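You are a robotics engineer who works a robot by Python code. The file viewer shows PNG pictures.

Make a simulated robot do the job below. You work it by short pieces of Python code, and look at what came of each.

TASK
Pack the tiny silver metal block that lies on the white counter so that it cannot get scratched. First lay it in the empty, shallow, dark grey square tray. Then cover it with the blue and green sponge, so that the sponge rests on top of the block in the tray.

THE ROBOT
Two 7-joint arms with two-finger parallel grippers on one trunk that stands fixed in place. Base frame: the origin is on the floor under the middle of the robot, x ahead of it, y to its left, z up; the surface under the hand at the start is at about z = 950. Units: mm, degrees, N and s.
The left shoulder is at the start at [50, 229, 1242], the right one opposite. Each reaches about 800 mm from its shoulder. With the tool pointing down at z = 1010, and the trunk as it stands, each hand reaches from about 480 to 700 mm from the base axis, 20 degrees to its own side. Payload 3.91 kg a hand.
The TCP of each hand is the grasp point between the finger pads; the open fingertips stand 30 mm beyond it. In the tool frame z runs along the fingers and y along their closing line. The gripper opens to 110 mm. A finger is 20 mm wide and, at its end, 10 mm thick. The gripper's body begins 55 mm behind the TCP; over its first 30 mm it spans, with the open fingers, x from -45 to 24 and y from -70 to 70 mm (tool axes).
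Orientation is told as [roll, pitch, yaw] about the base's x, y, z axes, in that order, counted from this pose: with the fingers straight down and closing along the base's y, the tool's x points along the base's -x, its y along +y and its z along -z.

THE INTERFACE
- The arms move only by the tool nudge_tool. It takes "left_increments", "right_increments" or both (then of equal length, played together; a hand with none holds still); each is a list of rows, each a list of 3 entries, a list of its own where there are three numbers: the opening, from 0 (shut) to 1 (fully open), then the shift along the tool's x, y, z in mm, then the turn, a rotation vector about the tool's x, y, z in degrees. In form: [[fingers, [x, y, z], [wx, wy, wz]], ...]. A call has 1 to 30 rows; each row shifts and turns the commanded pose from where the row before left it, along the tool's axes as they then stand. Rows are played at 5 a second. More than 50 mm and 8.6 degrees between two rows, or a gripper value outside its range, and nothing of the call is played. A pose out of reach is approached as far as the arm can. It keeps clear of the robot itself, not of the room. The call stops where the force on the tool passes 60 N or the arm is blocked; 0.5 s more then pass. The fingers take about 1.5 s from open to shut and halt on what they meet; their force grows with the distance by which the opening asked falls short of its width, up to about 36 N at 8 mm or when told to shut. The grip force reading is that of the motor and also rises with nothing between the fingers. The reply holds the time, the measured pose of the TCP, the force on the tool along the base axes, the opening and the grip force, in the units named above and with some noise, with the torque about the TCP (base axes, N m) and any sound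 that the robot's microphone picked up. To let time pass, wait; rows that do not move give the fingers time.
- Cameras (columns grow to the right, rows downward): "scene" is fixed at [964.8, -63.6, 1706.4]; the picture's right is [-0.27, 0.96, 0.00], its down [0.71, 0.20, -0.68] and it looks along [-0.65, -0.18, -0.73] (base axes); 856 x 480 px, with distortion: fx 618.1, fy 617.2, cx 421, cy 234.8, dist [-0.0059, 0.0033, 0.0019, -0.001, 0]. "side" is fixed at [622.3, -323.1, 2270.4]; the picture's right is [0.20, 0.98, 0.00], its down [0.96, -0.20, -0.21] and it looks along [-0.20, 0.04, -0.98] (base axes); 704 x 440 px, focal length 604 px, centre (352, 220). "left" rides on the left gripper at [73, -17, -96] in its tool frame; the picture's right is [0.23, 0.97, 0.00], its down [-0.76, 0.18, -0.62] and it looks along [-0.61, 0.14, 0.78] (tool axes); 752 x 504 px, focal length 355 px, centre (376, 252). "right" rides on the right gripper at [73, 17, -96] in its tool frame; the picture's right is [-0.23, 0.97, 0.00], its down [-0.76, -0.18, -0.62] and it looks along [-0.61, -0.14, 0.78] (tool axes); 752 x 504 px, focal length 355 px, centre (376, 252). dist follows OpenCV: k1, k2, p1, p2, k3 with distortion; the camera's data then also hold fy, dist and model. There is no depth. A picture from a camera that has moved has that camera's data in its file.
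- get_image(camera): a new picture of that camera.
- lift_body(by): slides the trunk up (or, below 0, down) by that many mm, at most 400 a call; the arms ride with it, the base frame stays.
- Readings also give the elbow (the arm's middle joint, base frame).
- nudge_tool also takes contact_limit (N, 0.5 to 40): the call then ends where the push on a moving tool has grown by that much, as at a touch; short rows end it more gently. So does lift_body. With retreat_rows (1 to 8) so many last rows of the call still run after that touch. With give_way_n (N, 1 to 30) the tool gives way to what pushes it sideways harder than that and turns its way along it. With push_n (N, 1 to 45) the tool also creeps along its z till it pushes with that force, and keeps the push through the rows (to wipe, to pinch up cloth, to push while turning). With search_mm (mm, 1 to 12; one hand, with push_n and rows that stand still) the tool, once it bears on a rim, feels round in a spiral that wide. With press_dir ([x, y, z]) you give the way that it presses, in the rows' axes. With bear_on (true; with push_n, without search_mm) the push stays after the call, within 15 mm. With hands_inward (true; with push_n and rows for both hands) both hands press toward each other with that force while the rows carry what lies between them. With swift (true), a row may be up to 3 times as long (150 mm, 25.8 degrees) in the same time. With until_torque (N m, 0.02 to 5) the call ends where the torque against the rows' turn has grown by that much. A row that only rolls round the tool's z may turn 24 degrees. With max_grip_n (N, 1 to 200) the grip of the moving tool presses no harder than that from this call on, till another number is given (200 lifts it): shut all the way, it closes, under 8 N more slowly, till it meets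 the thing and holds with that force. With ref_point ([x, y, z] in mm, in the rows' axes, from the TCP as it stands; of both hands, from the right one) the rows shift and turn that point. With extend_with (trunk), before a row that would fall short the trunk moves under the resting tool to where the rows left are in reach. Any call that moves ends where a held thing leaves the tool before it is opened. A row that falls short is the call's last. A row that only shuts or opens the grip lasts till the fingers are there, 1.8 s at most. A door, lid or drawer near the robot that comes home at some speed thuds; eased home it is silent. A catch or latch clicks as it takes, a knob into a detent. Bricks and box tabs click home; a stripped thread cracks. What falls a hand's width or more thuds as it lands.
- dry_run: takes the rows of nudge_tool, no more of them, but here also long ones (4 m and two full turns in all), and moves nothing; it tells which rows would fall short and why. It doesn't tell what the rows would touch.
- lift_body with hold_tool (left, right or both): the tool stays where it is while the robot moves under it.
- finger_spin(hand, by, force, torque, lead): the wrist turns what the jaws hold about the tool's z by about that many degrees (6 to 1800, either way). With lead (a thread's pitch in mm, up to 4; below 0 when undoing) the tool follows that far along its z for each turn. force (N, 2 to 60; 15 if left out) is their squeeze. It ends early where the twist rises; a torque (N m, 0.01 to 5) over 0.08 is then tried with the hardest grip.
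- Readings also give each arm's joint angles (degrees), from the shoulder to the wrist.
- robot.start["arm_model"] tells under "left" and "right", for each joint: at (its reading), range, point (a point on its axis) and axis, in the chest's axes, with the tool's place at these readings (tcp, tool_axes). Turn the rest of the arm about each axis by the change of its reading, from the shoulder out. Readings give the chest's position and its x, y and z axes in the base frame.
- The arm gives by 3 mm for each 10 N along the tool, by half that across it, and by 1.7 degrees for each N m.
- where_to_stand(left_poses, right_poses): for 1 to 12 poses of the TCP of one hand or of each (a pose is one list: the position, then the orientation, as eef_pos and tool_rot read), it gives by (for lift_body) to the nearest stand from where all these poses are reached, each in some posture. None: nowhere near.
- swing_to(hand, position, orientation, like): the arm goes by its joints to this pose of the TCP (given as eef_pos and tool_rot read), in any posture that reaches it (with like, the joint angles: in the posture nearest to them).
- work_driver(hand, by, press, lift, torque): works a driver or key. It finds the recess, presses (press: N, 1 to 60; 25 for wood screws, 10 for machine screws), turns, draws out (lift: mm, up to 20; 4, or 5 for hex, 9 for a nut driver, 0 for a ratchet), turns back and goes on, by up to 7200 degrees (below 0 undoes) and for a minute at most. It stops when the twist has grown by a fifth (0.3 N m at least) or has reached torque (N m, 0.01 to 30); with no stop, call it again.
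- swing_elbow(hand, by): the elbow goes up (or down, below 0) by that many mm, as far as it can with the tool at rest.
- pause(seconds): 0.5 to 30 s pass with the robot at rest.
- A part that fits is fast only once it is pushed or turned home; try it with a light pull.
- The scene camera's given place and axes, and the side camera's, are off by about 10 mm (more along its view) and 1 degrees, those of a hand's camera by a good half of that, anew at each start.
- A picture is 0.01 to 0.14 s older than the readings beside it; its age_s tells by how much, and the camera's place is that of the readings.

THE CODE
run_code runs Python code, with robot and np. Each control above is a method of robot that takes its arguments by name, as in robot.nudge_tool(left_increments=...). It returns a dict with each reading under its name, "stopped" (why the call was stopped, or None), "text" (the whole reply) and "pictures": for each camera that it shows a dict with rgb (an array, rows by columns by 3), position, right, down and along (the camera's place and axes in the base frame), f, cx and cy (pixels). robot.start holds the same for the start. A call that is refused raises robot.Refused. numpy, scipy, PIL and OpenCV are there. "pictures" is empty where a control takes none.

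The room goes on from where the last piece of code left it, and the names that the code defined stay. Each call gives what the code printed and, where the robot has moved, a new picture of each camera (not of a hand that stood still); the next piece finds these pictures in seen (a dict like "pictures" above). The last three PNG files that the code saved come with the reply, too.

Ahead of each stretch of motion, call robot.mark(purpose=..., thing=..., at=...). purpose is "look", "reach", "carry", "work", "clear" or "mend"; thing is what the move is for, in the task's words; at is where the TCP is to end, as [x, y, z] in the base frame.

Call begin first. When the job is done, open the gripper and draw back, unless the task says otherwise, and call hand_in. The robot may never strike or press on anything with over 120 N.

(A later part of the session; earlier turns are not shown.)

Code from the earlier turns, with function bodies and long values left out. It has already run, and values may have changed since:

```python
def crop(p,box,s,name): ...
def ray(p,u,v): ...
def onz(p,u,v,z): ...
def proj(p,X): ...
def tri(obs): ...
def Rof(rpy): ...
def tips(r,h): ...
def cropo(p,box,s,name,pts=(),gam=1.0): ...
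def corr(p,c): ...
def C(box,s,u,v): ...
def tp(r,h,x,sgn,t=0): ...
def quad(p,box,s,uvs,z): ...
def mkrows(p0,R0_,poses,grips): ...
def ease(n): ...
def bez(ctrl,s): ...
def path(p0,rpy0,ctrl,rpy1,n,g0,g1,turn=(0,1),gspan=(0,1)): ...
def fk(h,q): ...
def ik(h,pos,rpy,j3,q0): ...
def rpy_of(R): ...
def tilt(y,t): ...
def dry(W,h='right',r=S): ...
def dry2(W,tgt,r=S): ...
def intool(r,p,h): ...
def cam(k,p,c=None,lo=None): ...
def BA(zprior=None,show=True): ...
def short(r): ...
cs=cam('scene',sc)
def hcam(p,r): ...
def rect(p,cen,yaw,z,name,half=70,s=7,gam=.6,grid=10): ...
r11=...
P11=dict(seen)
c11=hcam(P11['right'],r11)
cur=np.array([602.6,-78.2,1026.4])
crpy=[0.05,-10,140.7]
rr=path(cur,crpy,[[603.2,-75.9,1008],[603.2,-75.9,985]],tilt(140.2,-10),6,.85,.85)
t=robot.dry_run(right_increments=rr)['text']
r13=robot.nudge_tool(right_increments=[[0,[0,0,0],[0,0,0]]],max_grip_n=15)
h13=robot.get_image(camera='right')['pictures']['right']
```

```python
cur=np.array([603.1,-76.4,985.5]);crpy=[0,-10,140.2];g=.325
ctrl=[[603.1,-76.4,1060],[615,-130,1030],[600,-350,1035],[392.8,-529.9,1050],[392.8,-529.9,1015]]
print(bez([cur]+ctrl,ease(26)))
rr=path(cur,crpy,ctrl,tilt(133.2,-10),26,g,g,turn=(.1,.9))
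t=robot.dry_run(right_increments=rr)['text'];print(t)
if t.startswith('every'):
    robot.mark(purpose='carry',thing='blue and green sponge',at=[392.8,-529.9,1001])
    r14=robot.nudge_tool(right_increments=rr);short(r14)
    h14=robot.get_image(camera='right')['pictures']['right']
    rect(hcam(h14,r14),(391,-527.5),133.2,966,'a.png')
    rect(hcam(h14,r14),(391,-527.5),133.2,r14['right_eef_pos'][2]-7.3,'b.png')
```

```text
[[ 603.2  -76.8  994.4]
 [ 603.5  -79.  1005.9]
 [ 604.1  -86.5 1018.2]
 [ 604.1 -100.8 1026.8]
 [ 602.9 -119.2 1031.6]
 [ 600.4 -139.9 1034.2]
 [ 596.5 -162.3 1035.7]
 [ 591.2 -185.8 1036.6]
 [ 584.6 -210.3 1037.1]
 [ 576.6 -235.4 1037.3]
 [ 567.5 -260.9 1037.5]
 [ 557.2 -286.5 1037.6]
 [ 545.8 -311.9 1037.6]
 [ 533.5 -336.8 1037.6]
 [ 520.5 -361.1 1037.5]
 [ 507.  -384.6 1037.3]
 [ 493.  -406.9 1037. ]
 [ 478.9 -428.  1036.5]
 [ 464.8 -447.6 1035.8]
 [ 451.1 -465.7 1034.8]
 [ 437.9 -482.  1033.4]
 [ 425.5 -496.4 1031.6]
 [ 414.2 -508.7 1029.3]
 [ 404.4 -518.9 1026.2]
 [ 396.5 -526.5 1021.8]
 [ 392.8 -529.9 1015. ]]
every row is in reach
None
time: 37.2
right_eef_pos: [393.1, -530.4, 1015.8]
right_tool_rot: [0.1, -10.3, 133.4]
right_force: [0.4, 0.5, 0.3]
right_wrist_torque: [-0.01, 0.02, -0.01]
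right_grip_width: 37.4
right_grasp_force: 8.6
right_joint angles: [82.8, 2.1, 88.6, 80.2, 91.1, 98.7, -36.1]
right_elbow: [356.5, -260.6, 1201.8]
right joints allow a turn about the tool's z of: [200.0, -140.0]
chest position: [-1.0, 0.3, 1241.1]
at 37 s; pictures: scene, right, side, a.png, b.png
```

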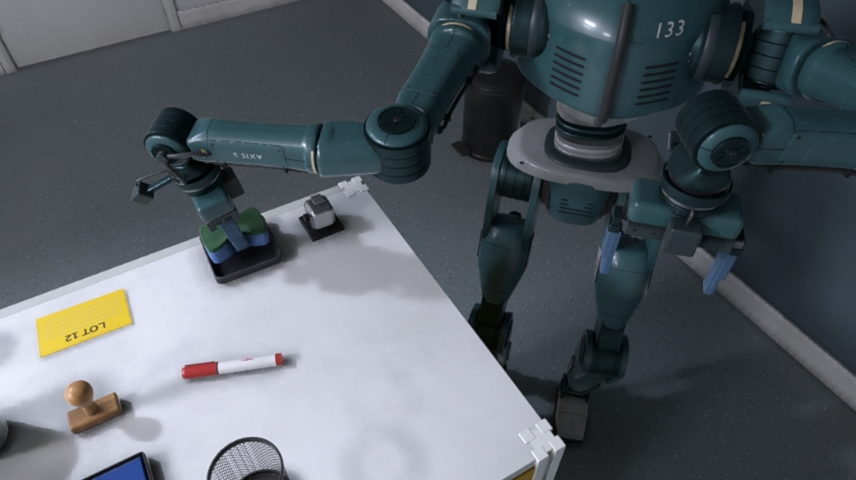

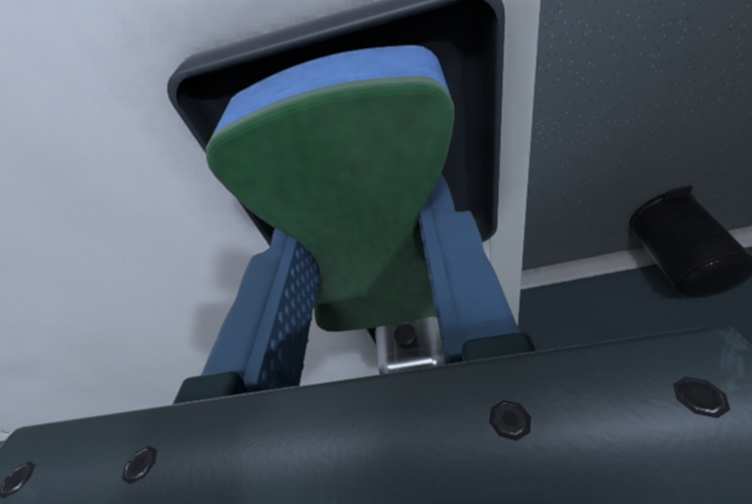

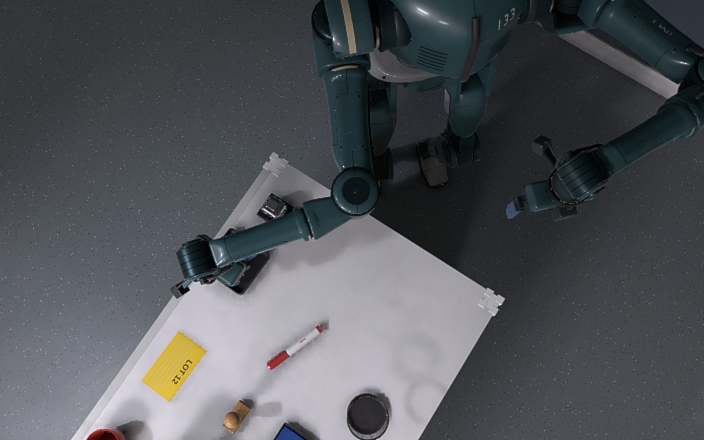

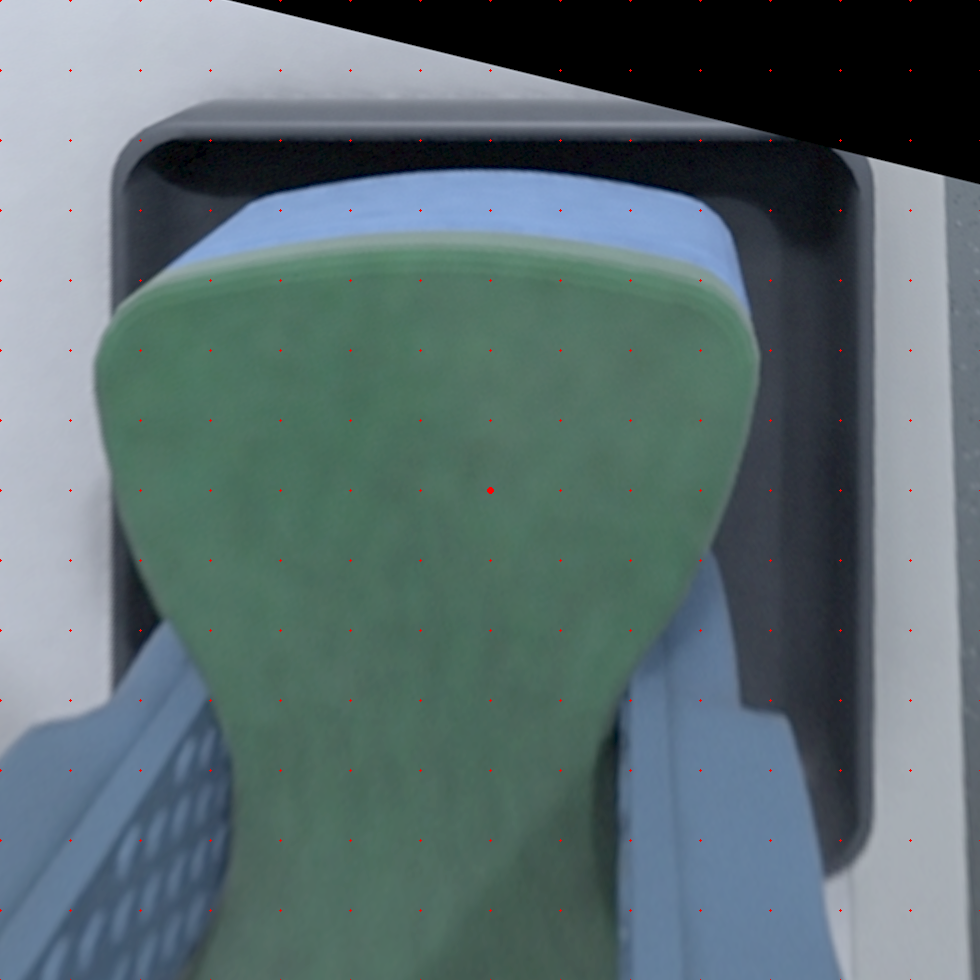

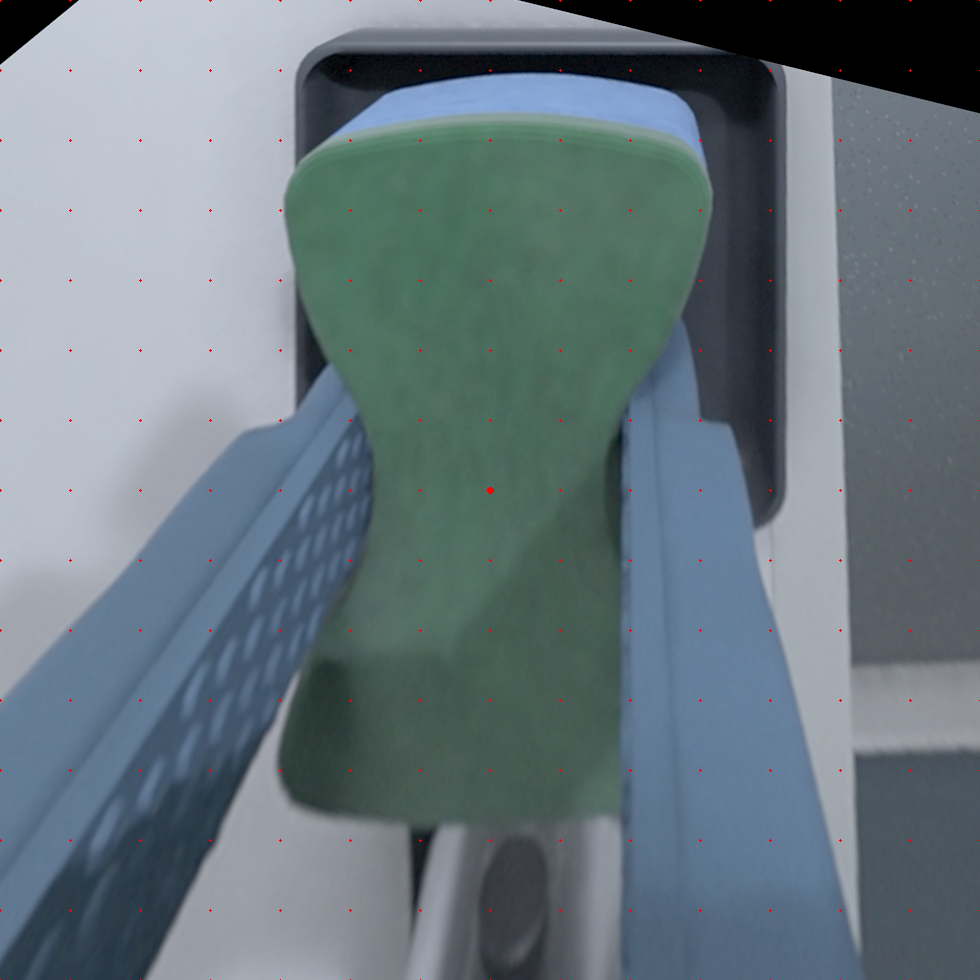

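```python
ex=np.array([np.cos(np.radians(133.2)),np.sin(np.radians(133.2)),0])
cur=np.array([393.0,-530.2,1015.4]);Rc=Rof([0,-10.1,133.3])
zs=[1012,1008.5,1005.5,1003.5,1002,1001,1000.5];sh=[1.2,2.3,2.3,2.3,2.3,2.3,2.3];gs=[.37,.42,.45,.45,.45,.45,.45]
rr=mkrows(cur,Rc,[(np.r_[cur[:2],z]+s*ex,Rc) for z,s in zip(zs,sh)],gs)
r15=robot.nudge_tool(right_increments=rr,contact_limit=3);short(r15)
h15=robot.get_image(camera='right')['pictures']['right']
rect(hcam(h15,r15),(391,-527.5),133.2,966,'a.png')
cropo(robot.get_image(camera='scene')['pictures']['scene'],(185,190,300,295),9,'b.png',[],.6)
```

```text
None
time: 38.8
right_eef_pos: [391.9, -528.3, 999.7]
right_tool_rot: [-0.2, -10.2, 133.5]
right_force: [-0.1, -0.3, 1.3]
right_wrist_torque: [-0.03, 0.02, -0.02]
right_grip_width: 47.6
right_grasp_force: 6.3
right_joint angles: [81.6, 2.0, 89.9, 80.3, 92.4, 97.3, -36.1]
right_elbow: [355.7, -259.2, 1194.5]
right joints allow a turn about the tool's z of: [200.0, -140.0]
chest position: [-1.1, 0.5, 1241.1]
at 39 s; pictures: scene, right, side, a.png, b.png
```

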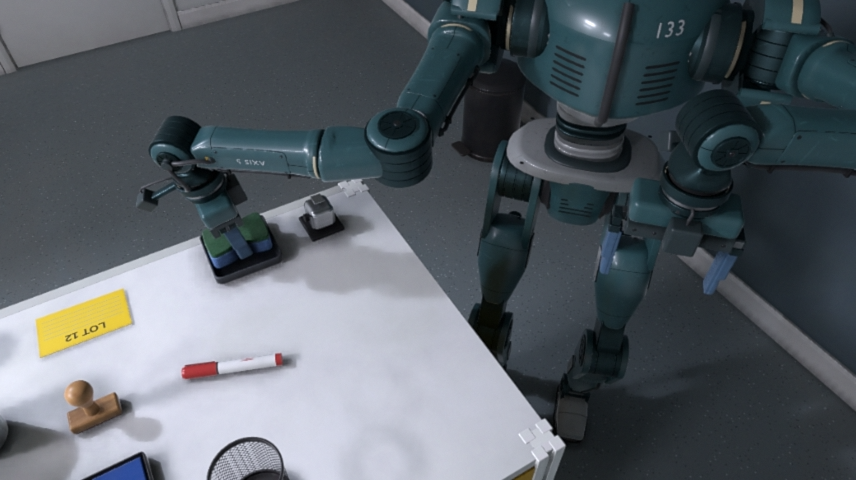

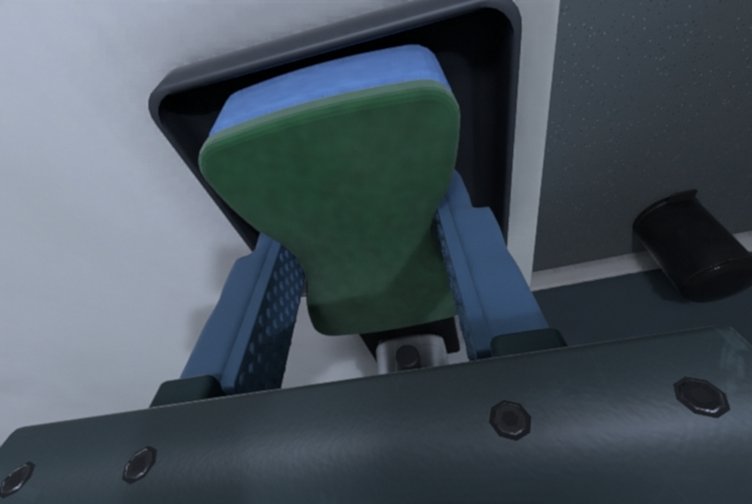

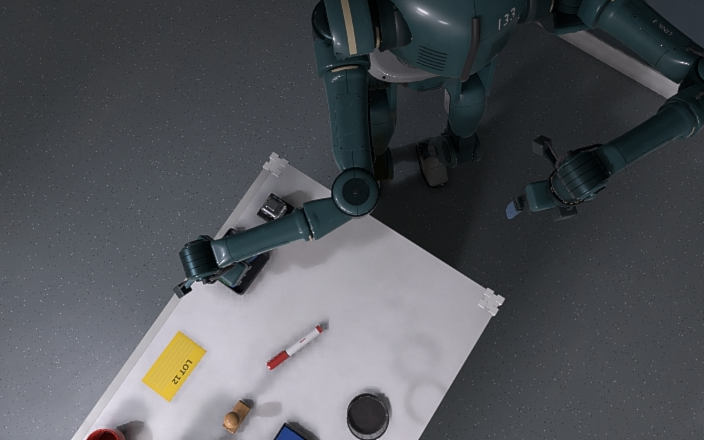

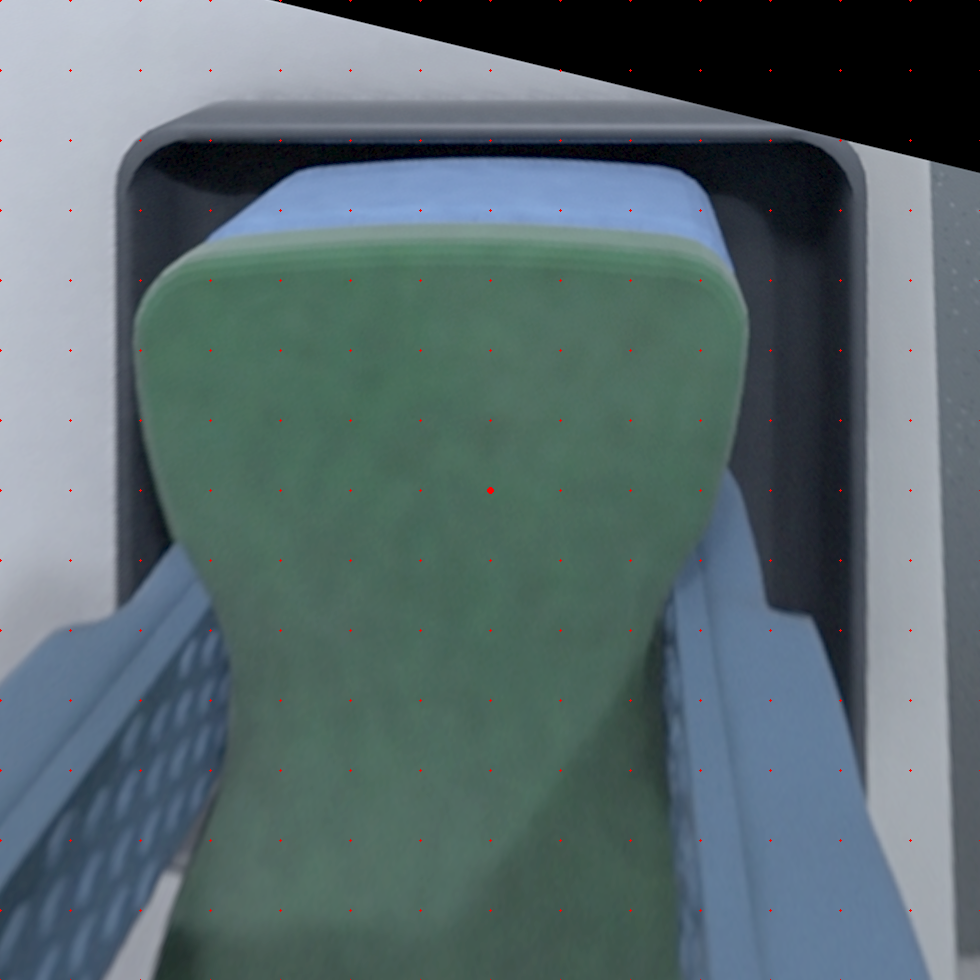

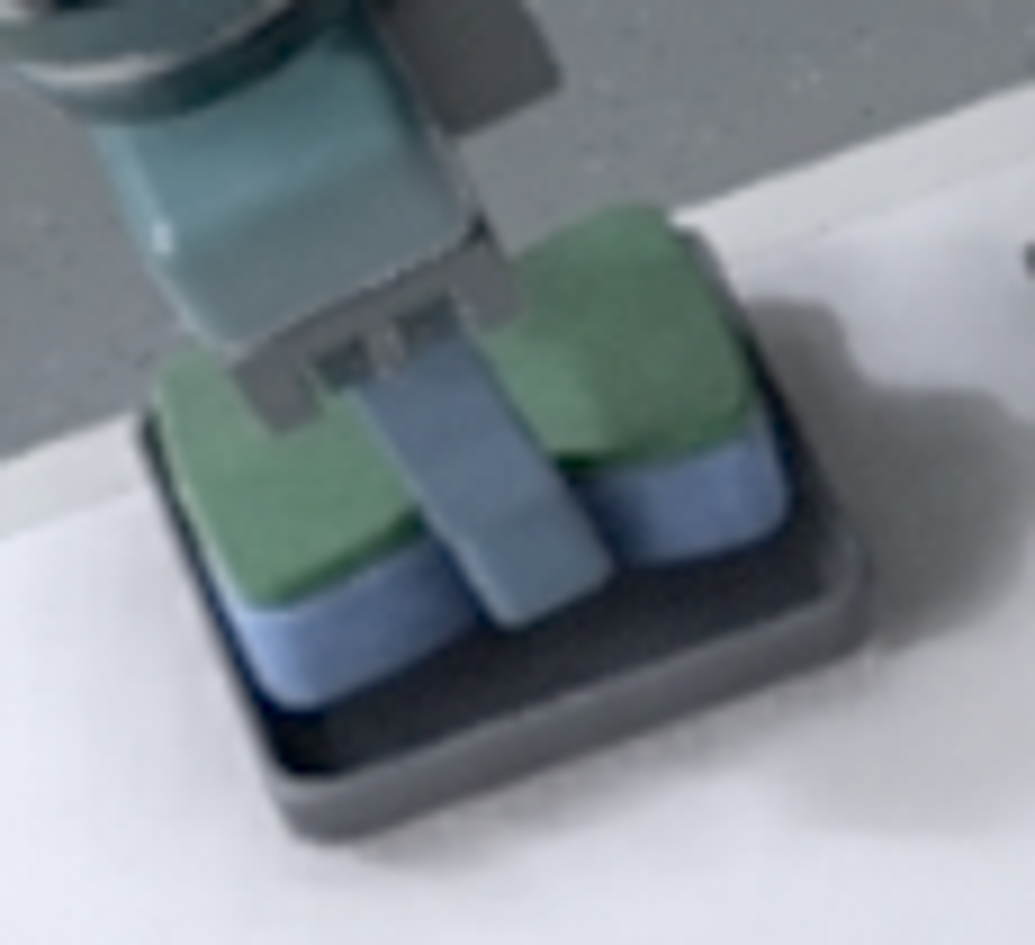

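```python
cur=np.array([391.7,-528.4,1000]);crpy=[-.1,-10.1,133.4]
robot.mark(purpose='clear',thing='blue and green sponge',at=[391.7,-528.4,1125])
rr=[[g_,[0,0,0],[0,0,0]] for g_ in (.52,.59,.66,.73)]+path(cur,crpy,[[391.7,-528.4,1125]],crpy,8,.73,.73)
r16=robot.nudge_tool(right_increments=rr);short(r16)
h16=robot.get_image(camera='right')['pictures']['right']
s16=robot.get_image(camera='scene')['pictures']['scene']
rect(hcam(h16,r16),(391,-527.5),133.2,994,'a.png')
cropo(s16,(185,190,300,295),9,'b.png',[],.6)
rect(cam('scene',s16),(391,-527.5),133.2,994,'c.png')
```

```text
None
time: 42.4
right_eef_pos: [392.2, -529.5, 1124.9]
right_tool_rot: [-0.2, -10.2, 133.5]
right_force: [0.7, 0.0, 0.0]
right_wrist_torque: [0.01, 0.0, -0.02]
right_grip_width: 80.7
right_grasp_force: 0.0
right_joint angles: [100.4, 2.0, 89.3, 79.9, 73.8, 100.4, -36.2]
right_elbow: [354.1, -260.4, 1295.7]
right joints allow a turn about the tool's z of: [210.0, -170.0]
chest position: [-0.5, 0.0, 1241.8]
at 42 s; pictures: scene, right, side, a.png, b.png, c.png
```

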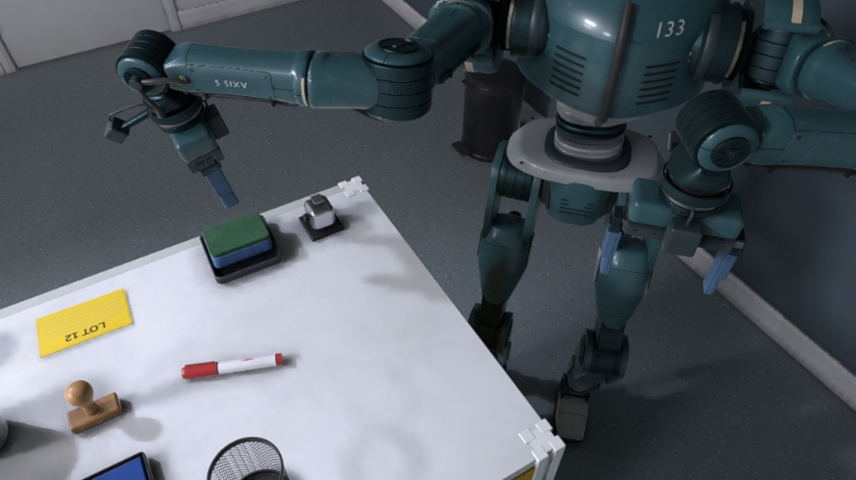

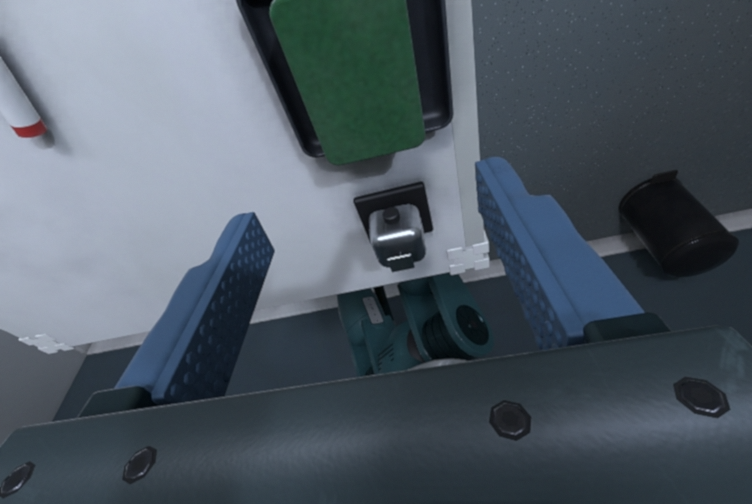

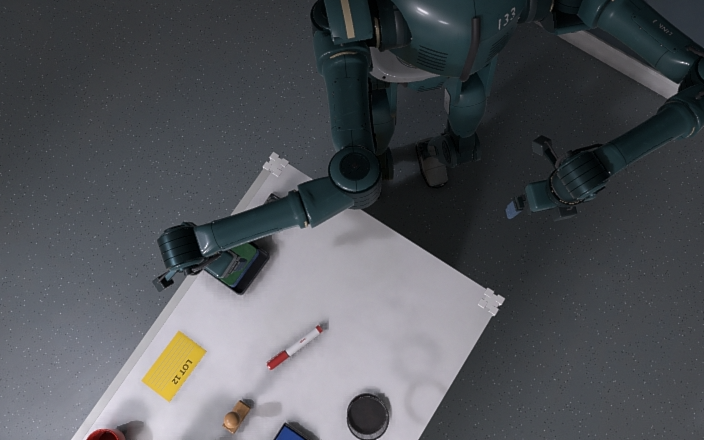

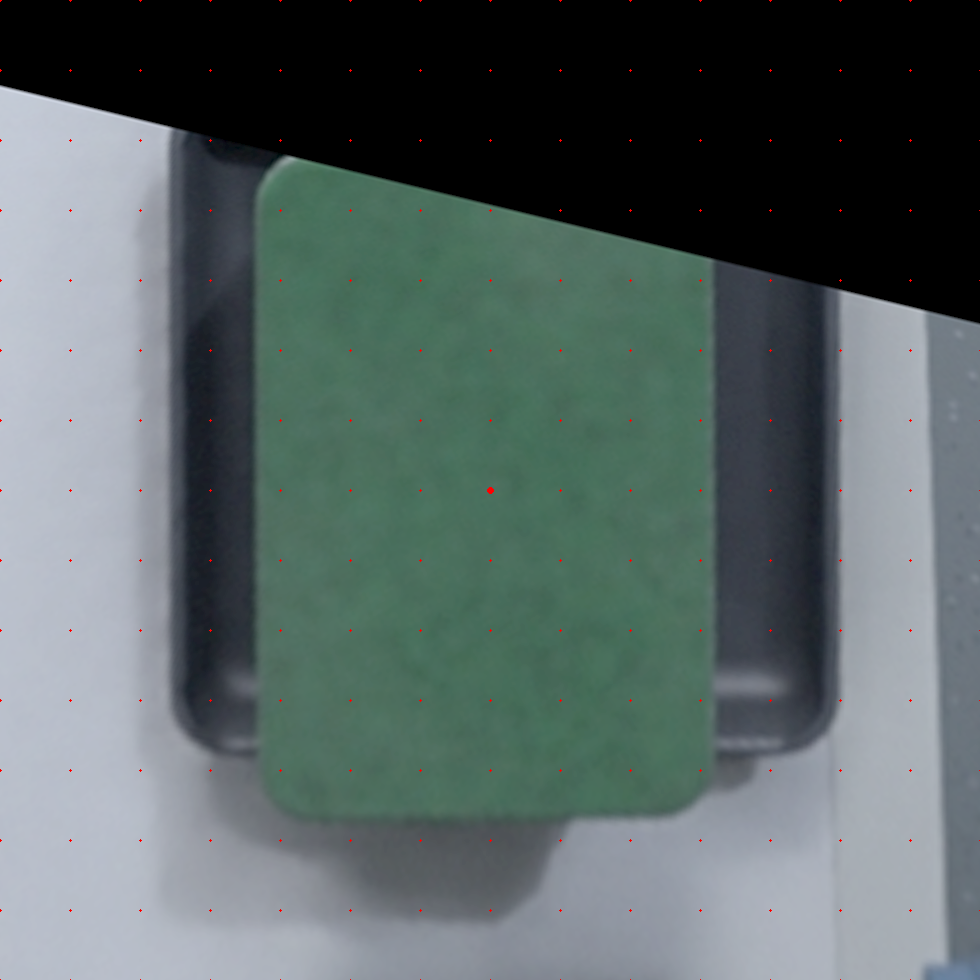

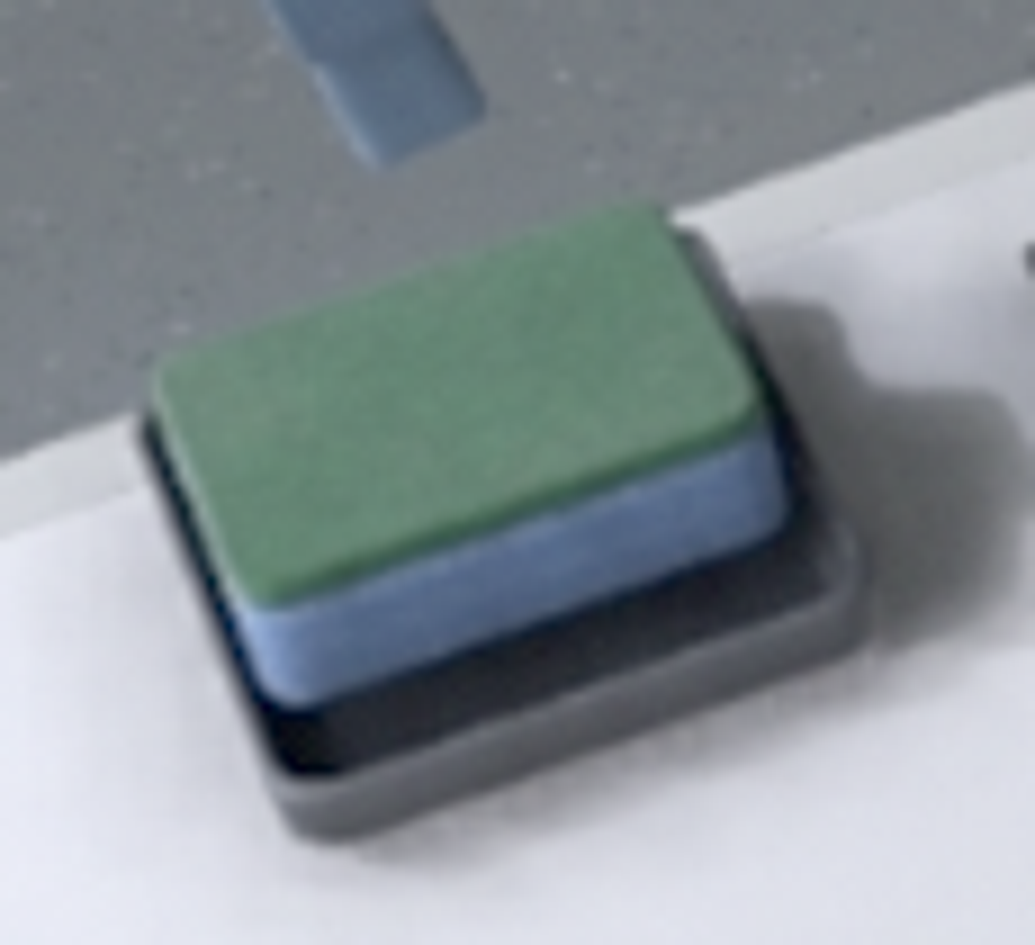

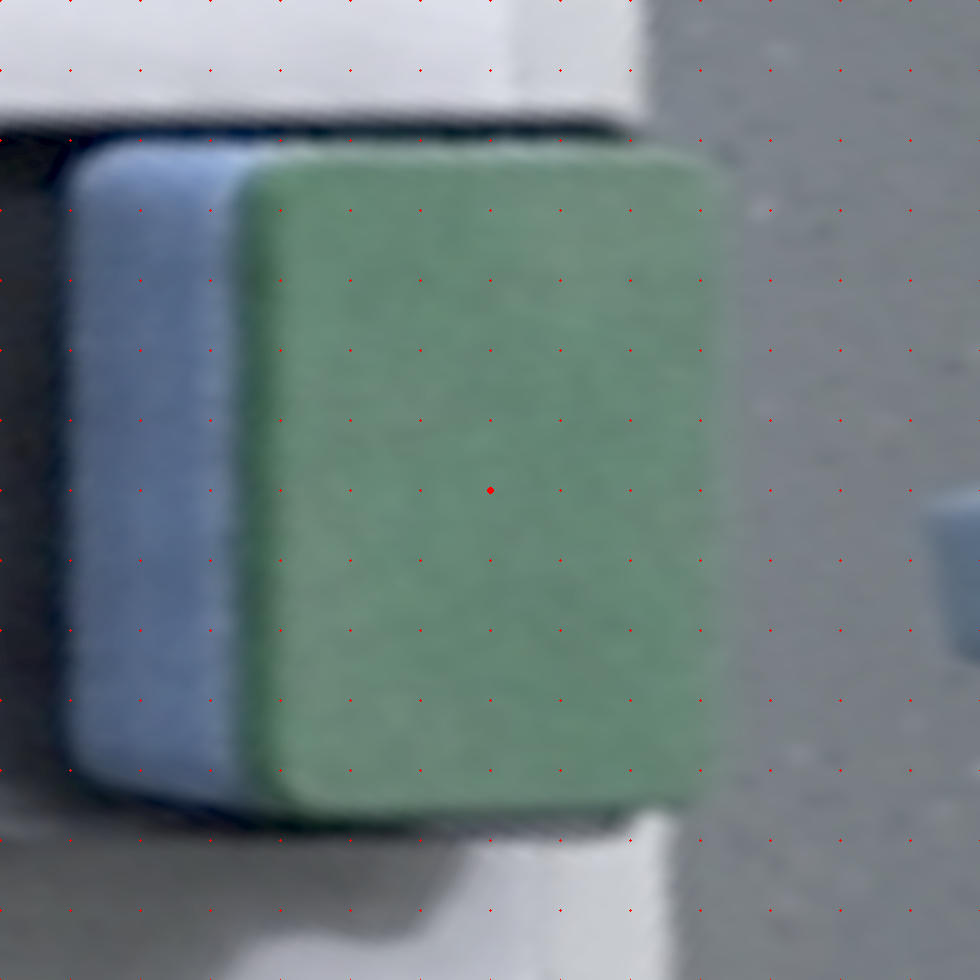

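Request:
hand_in()

```text
Handed in.
```

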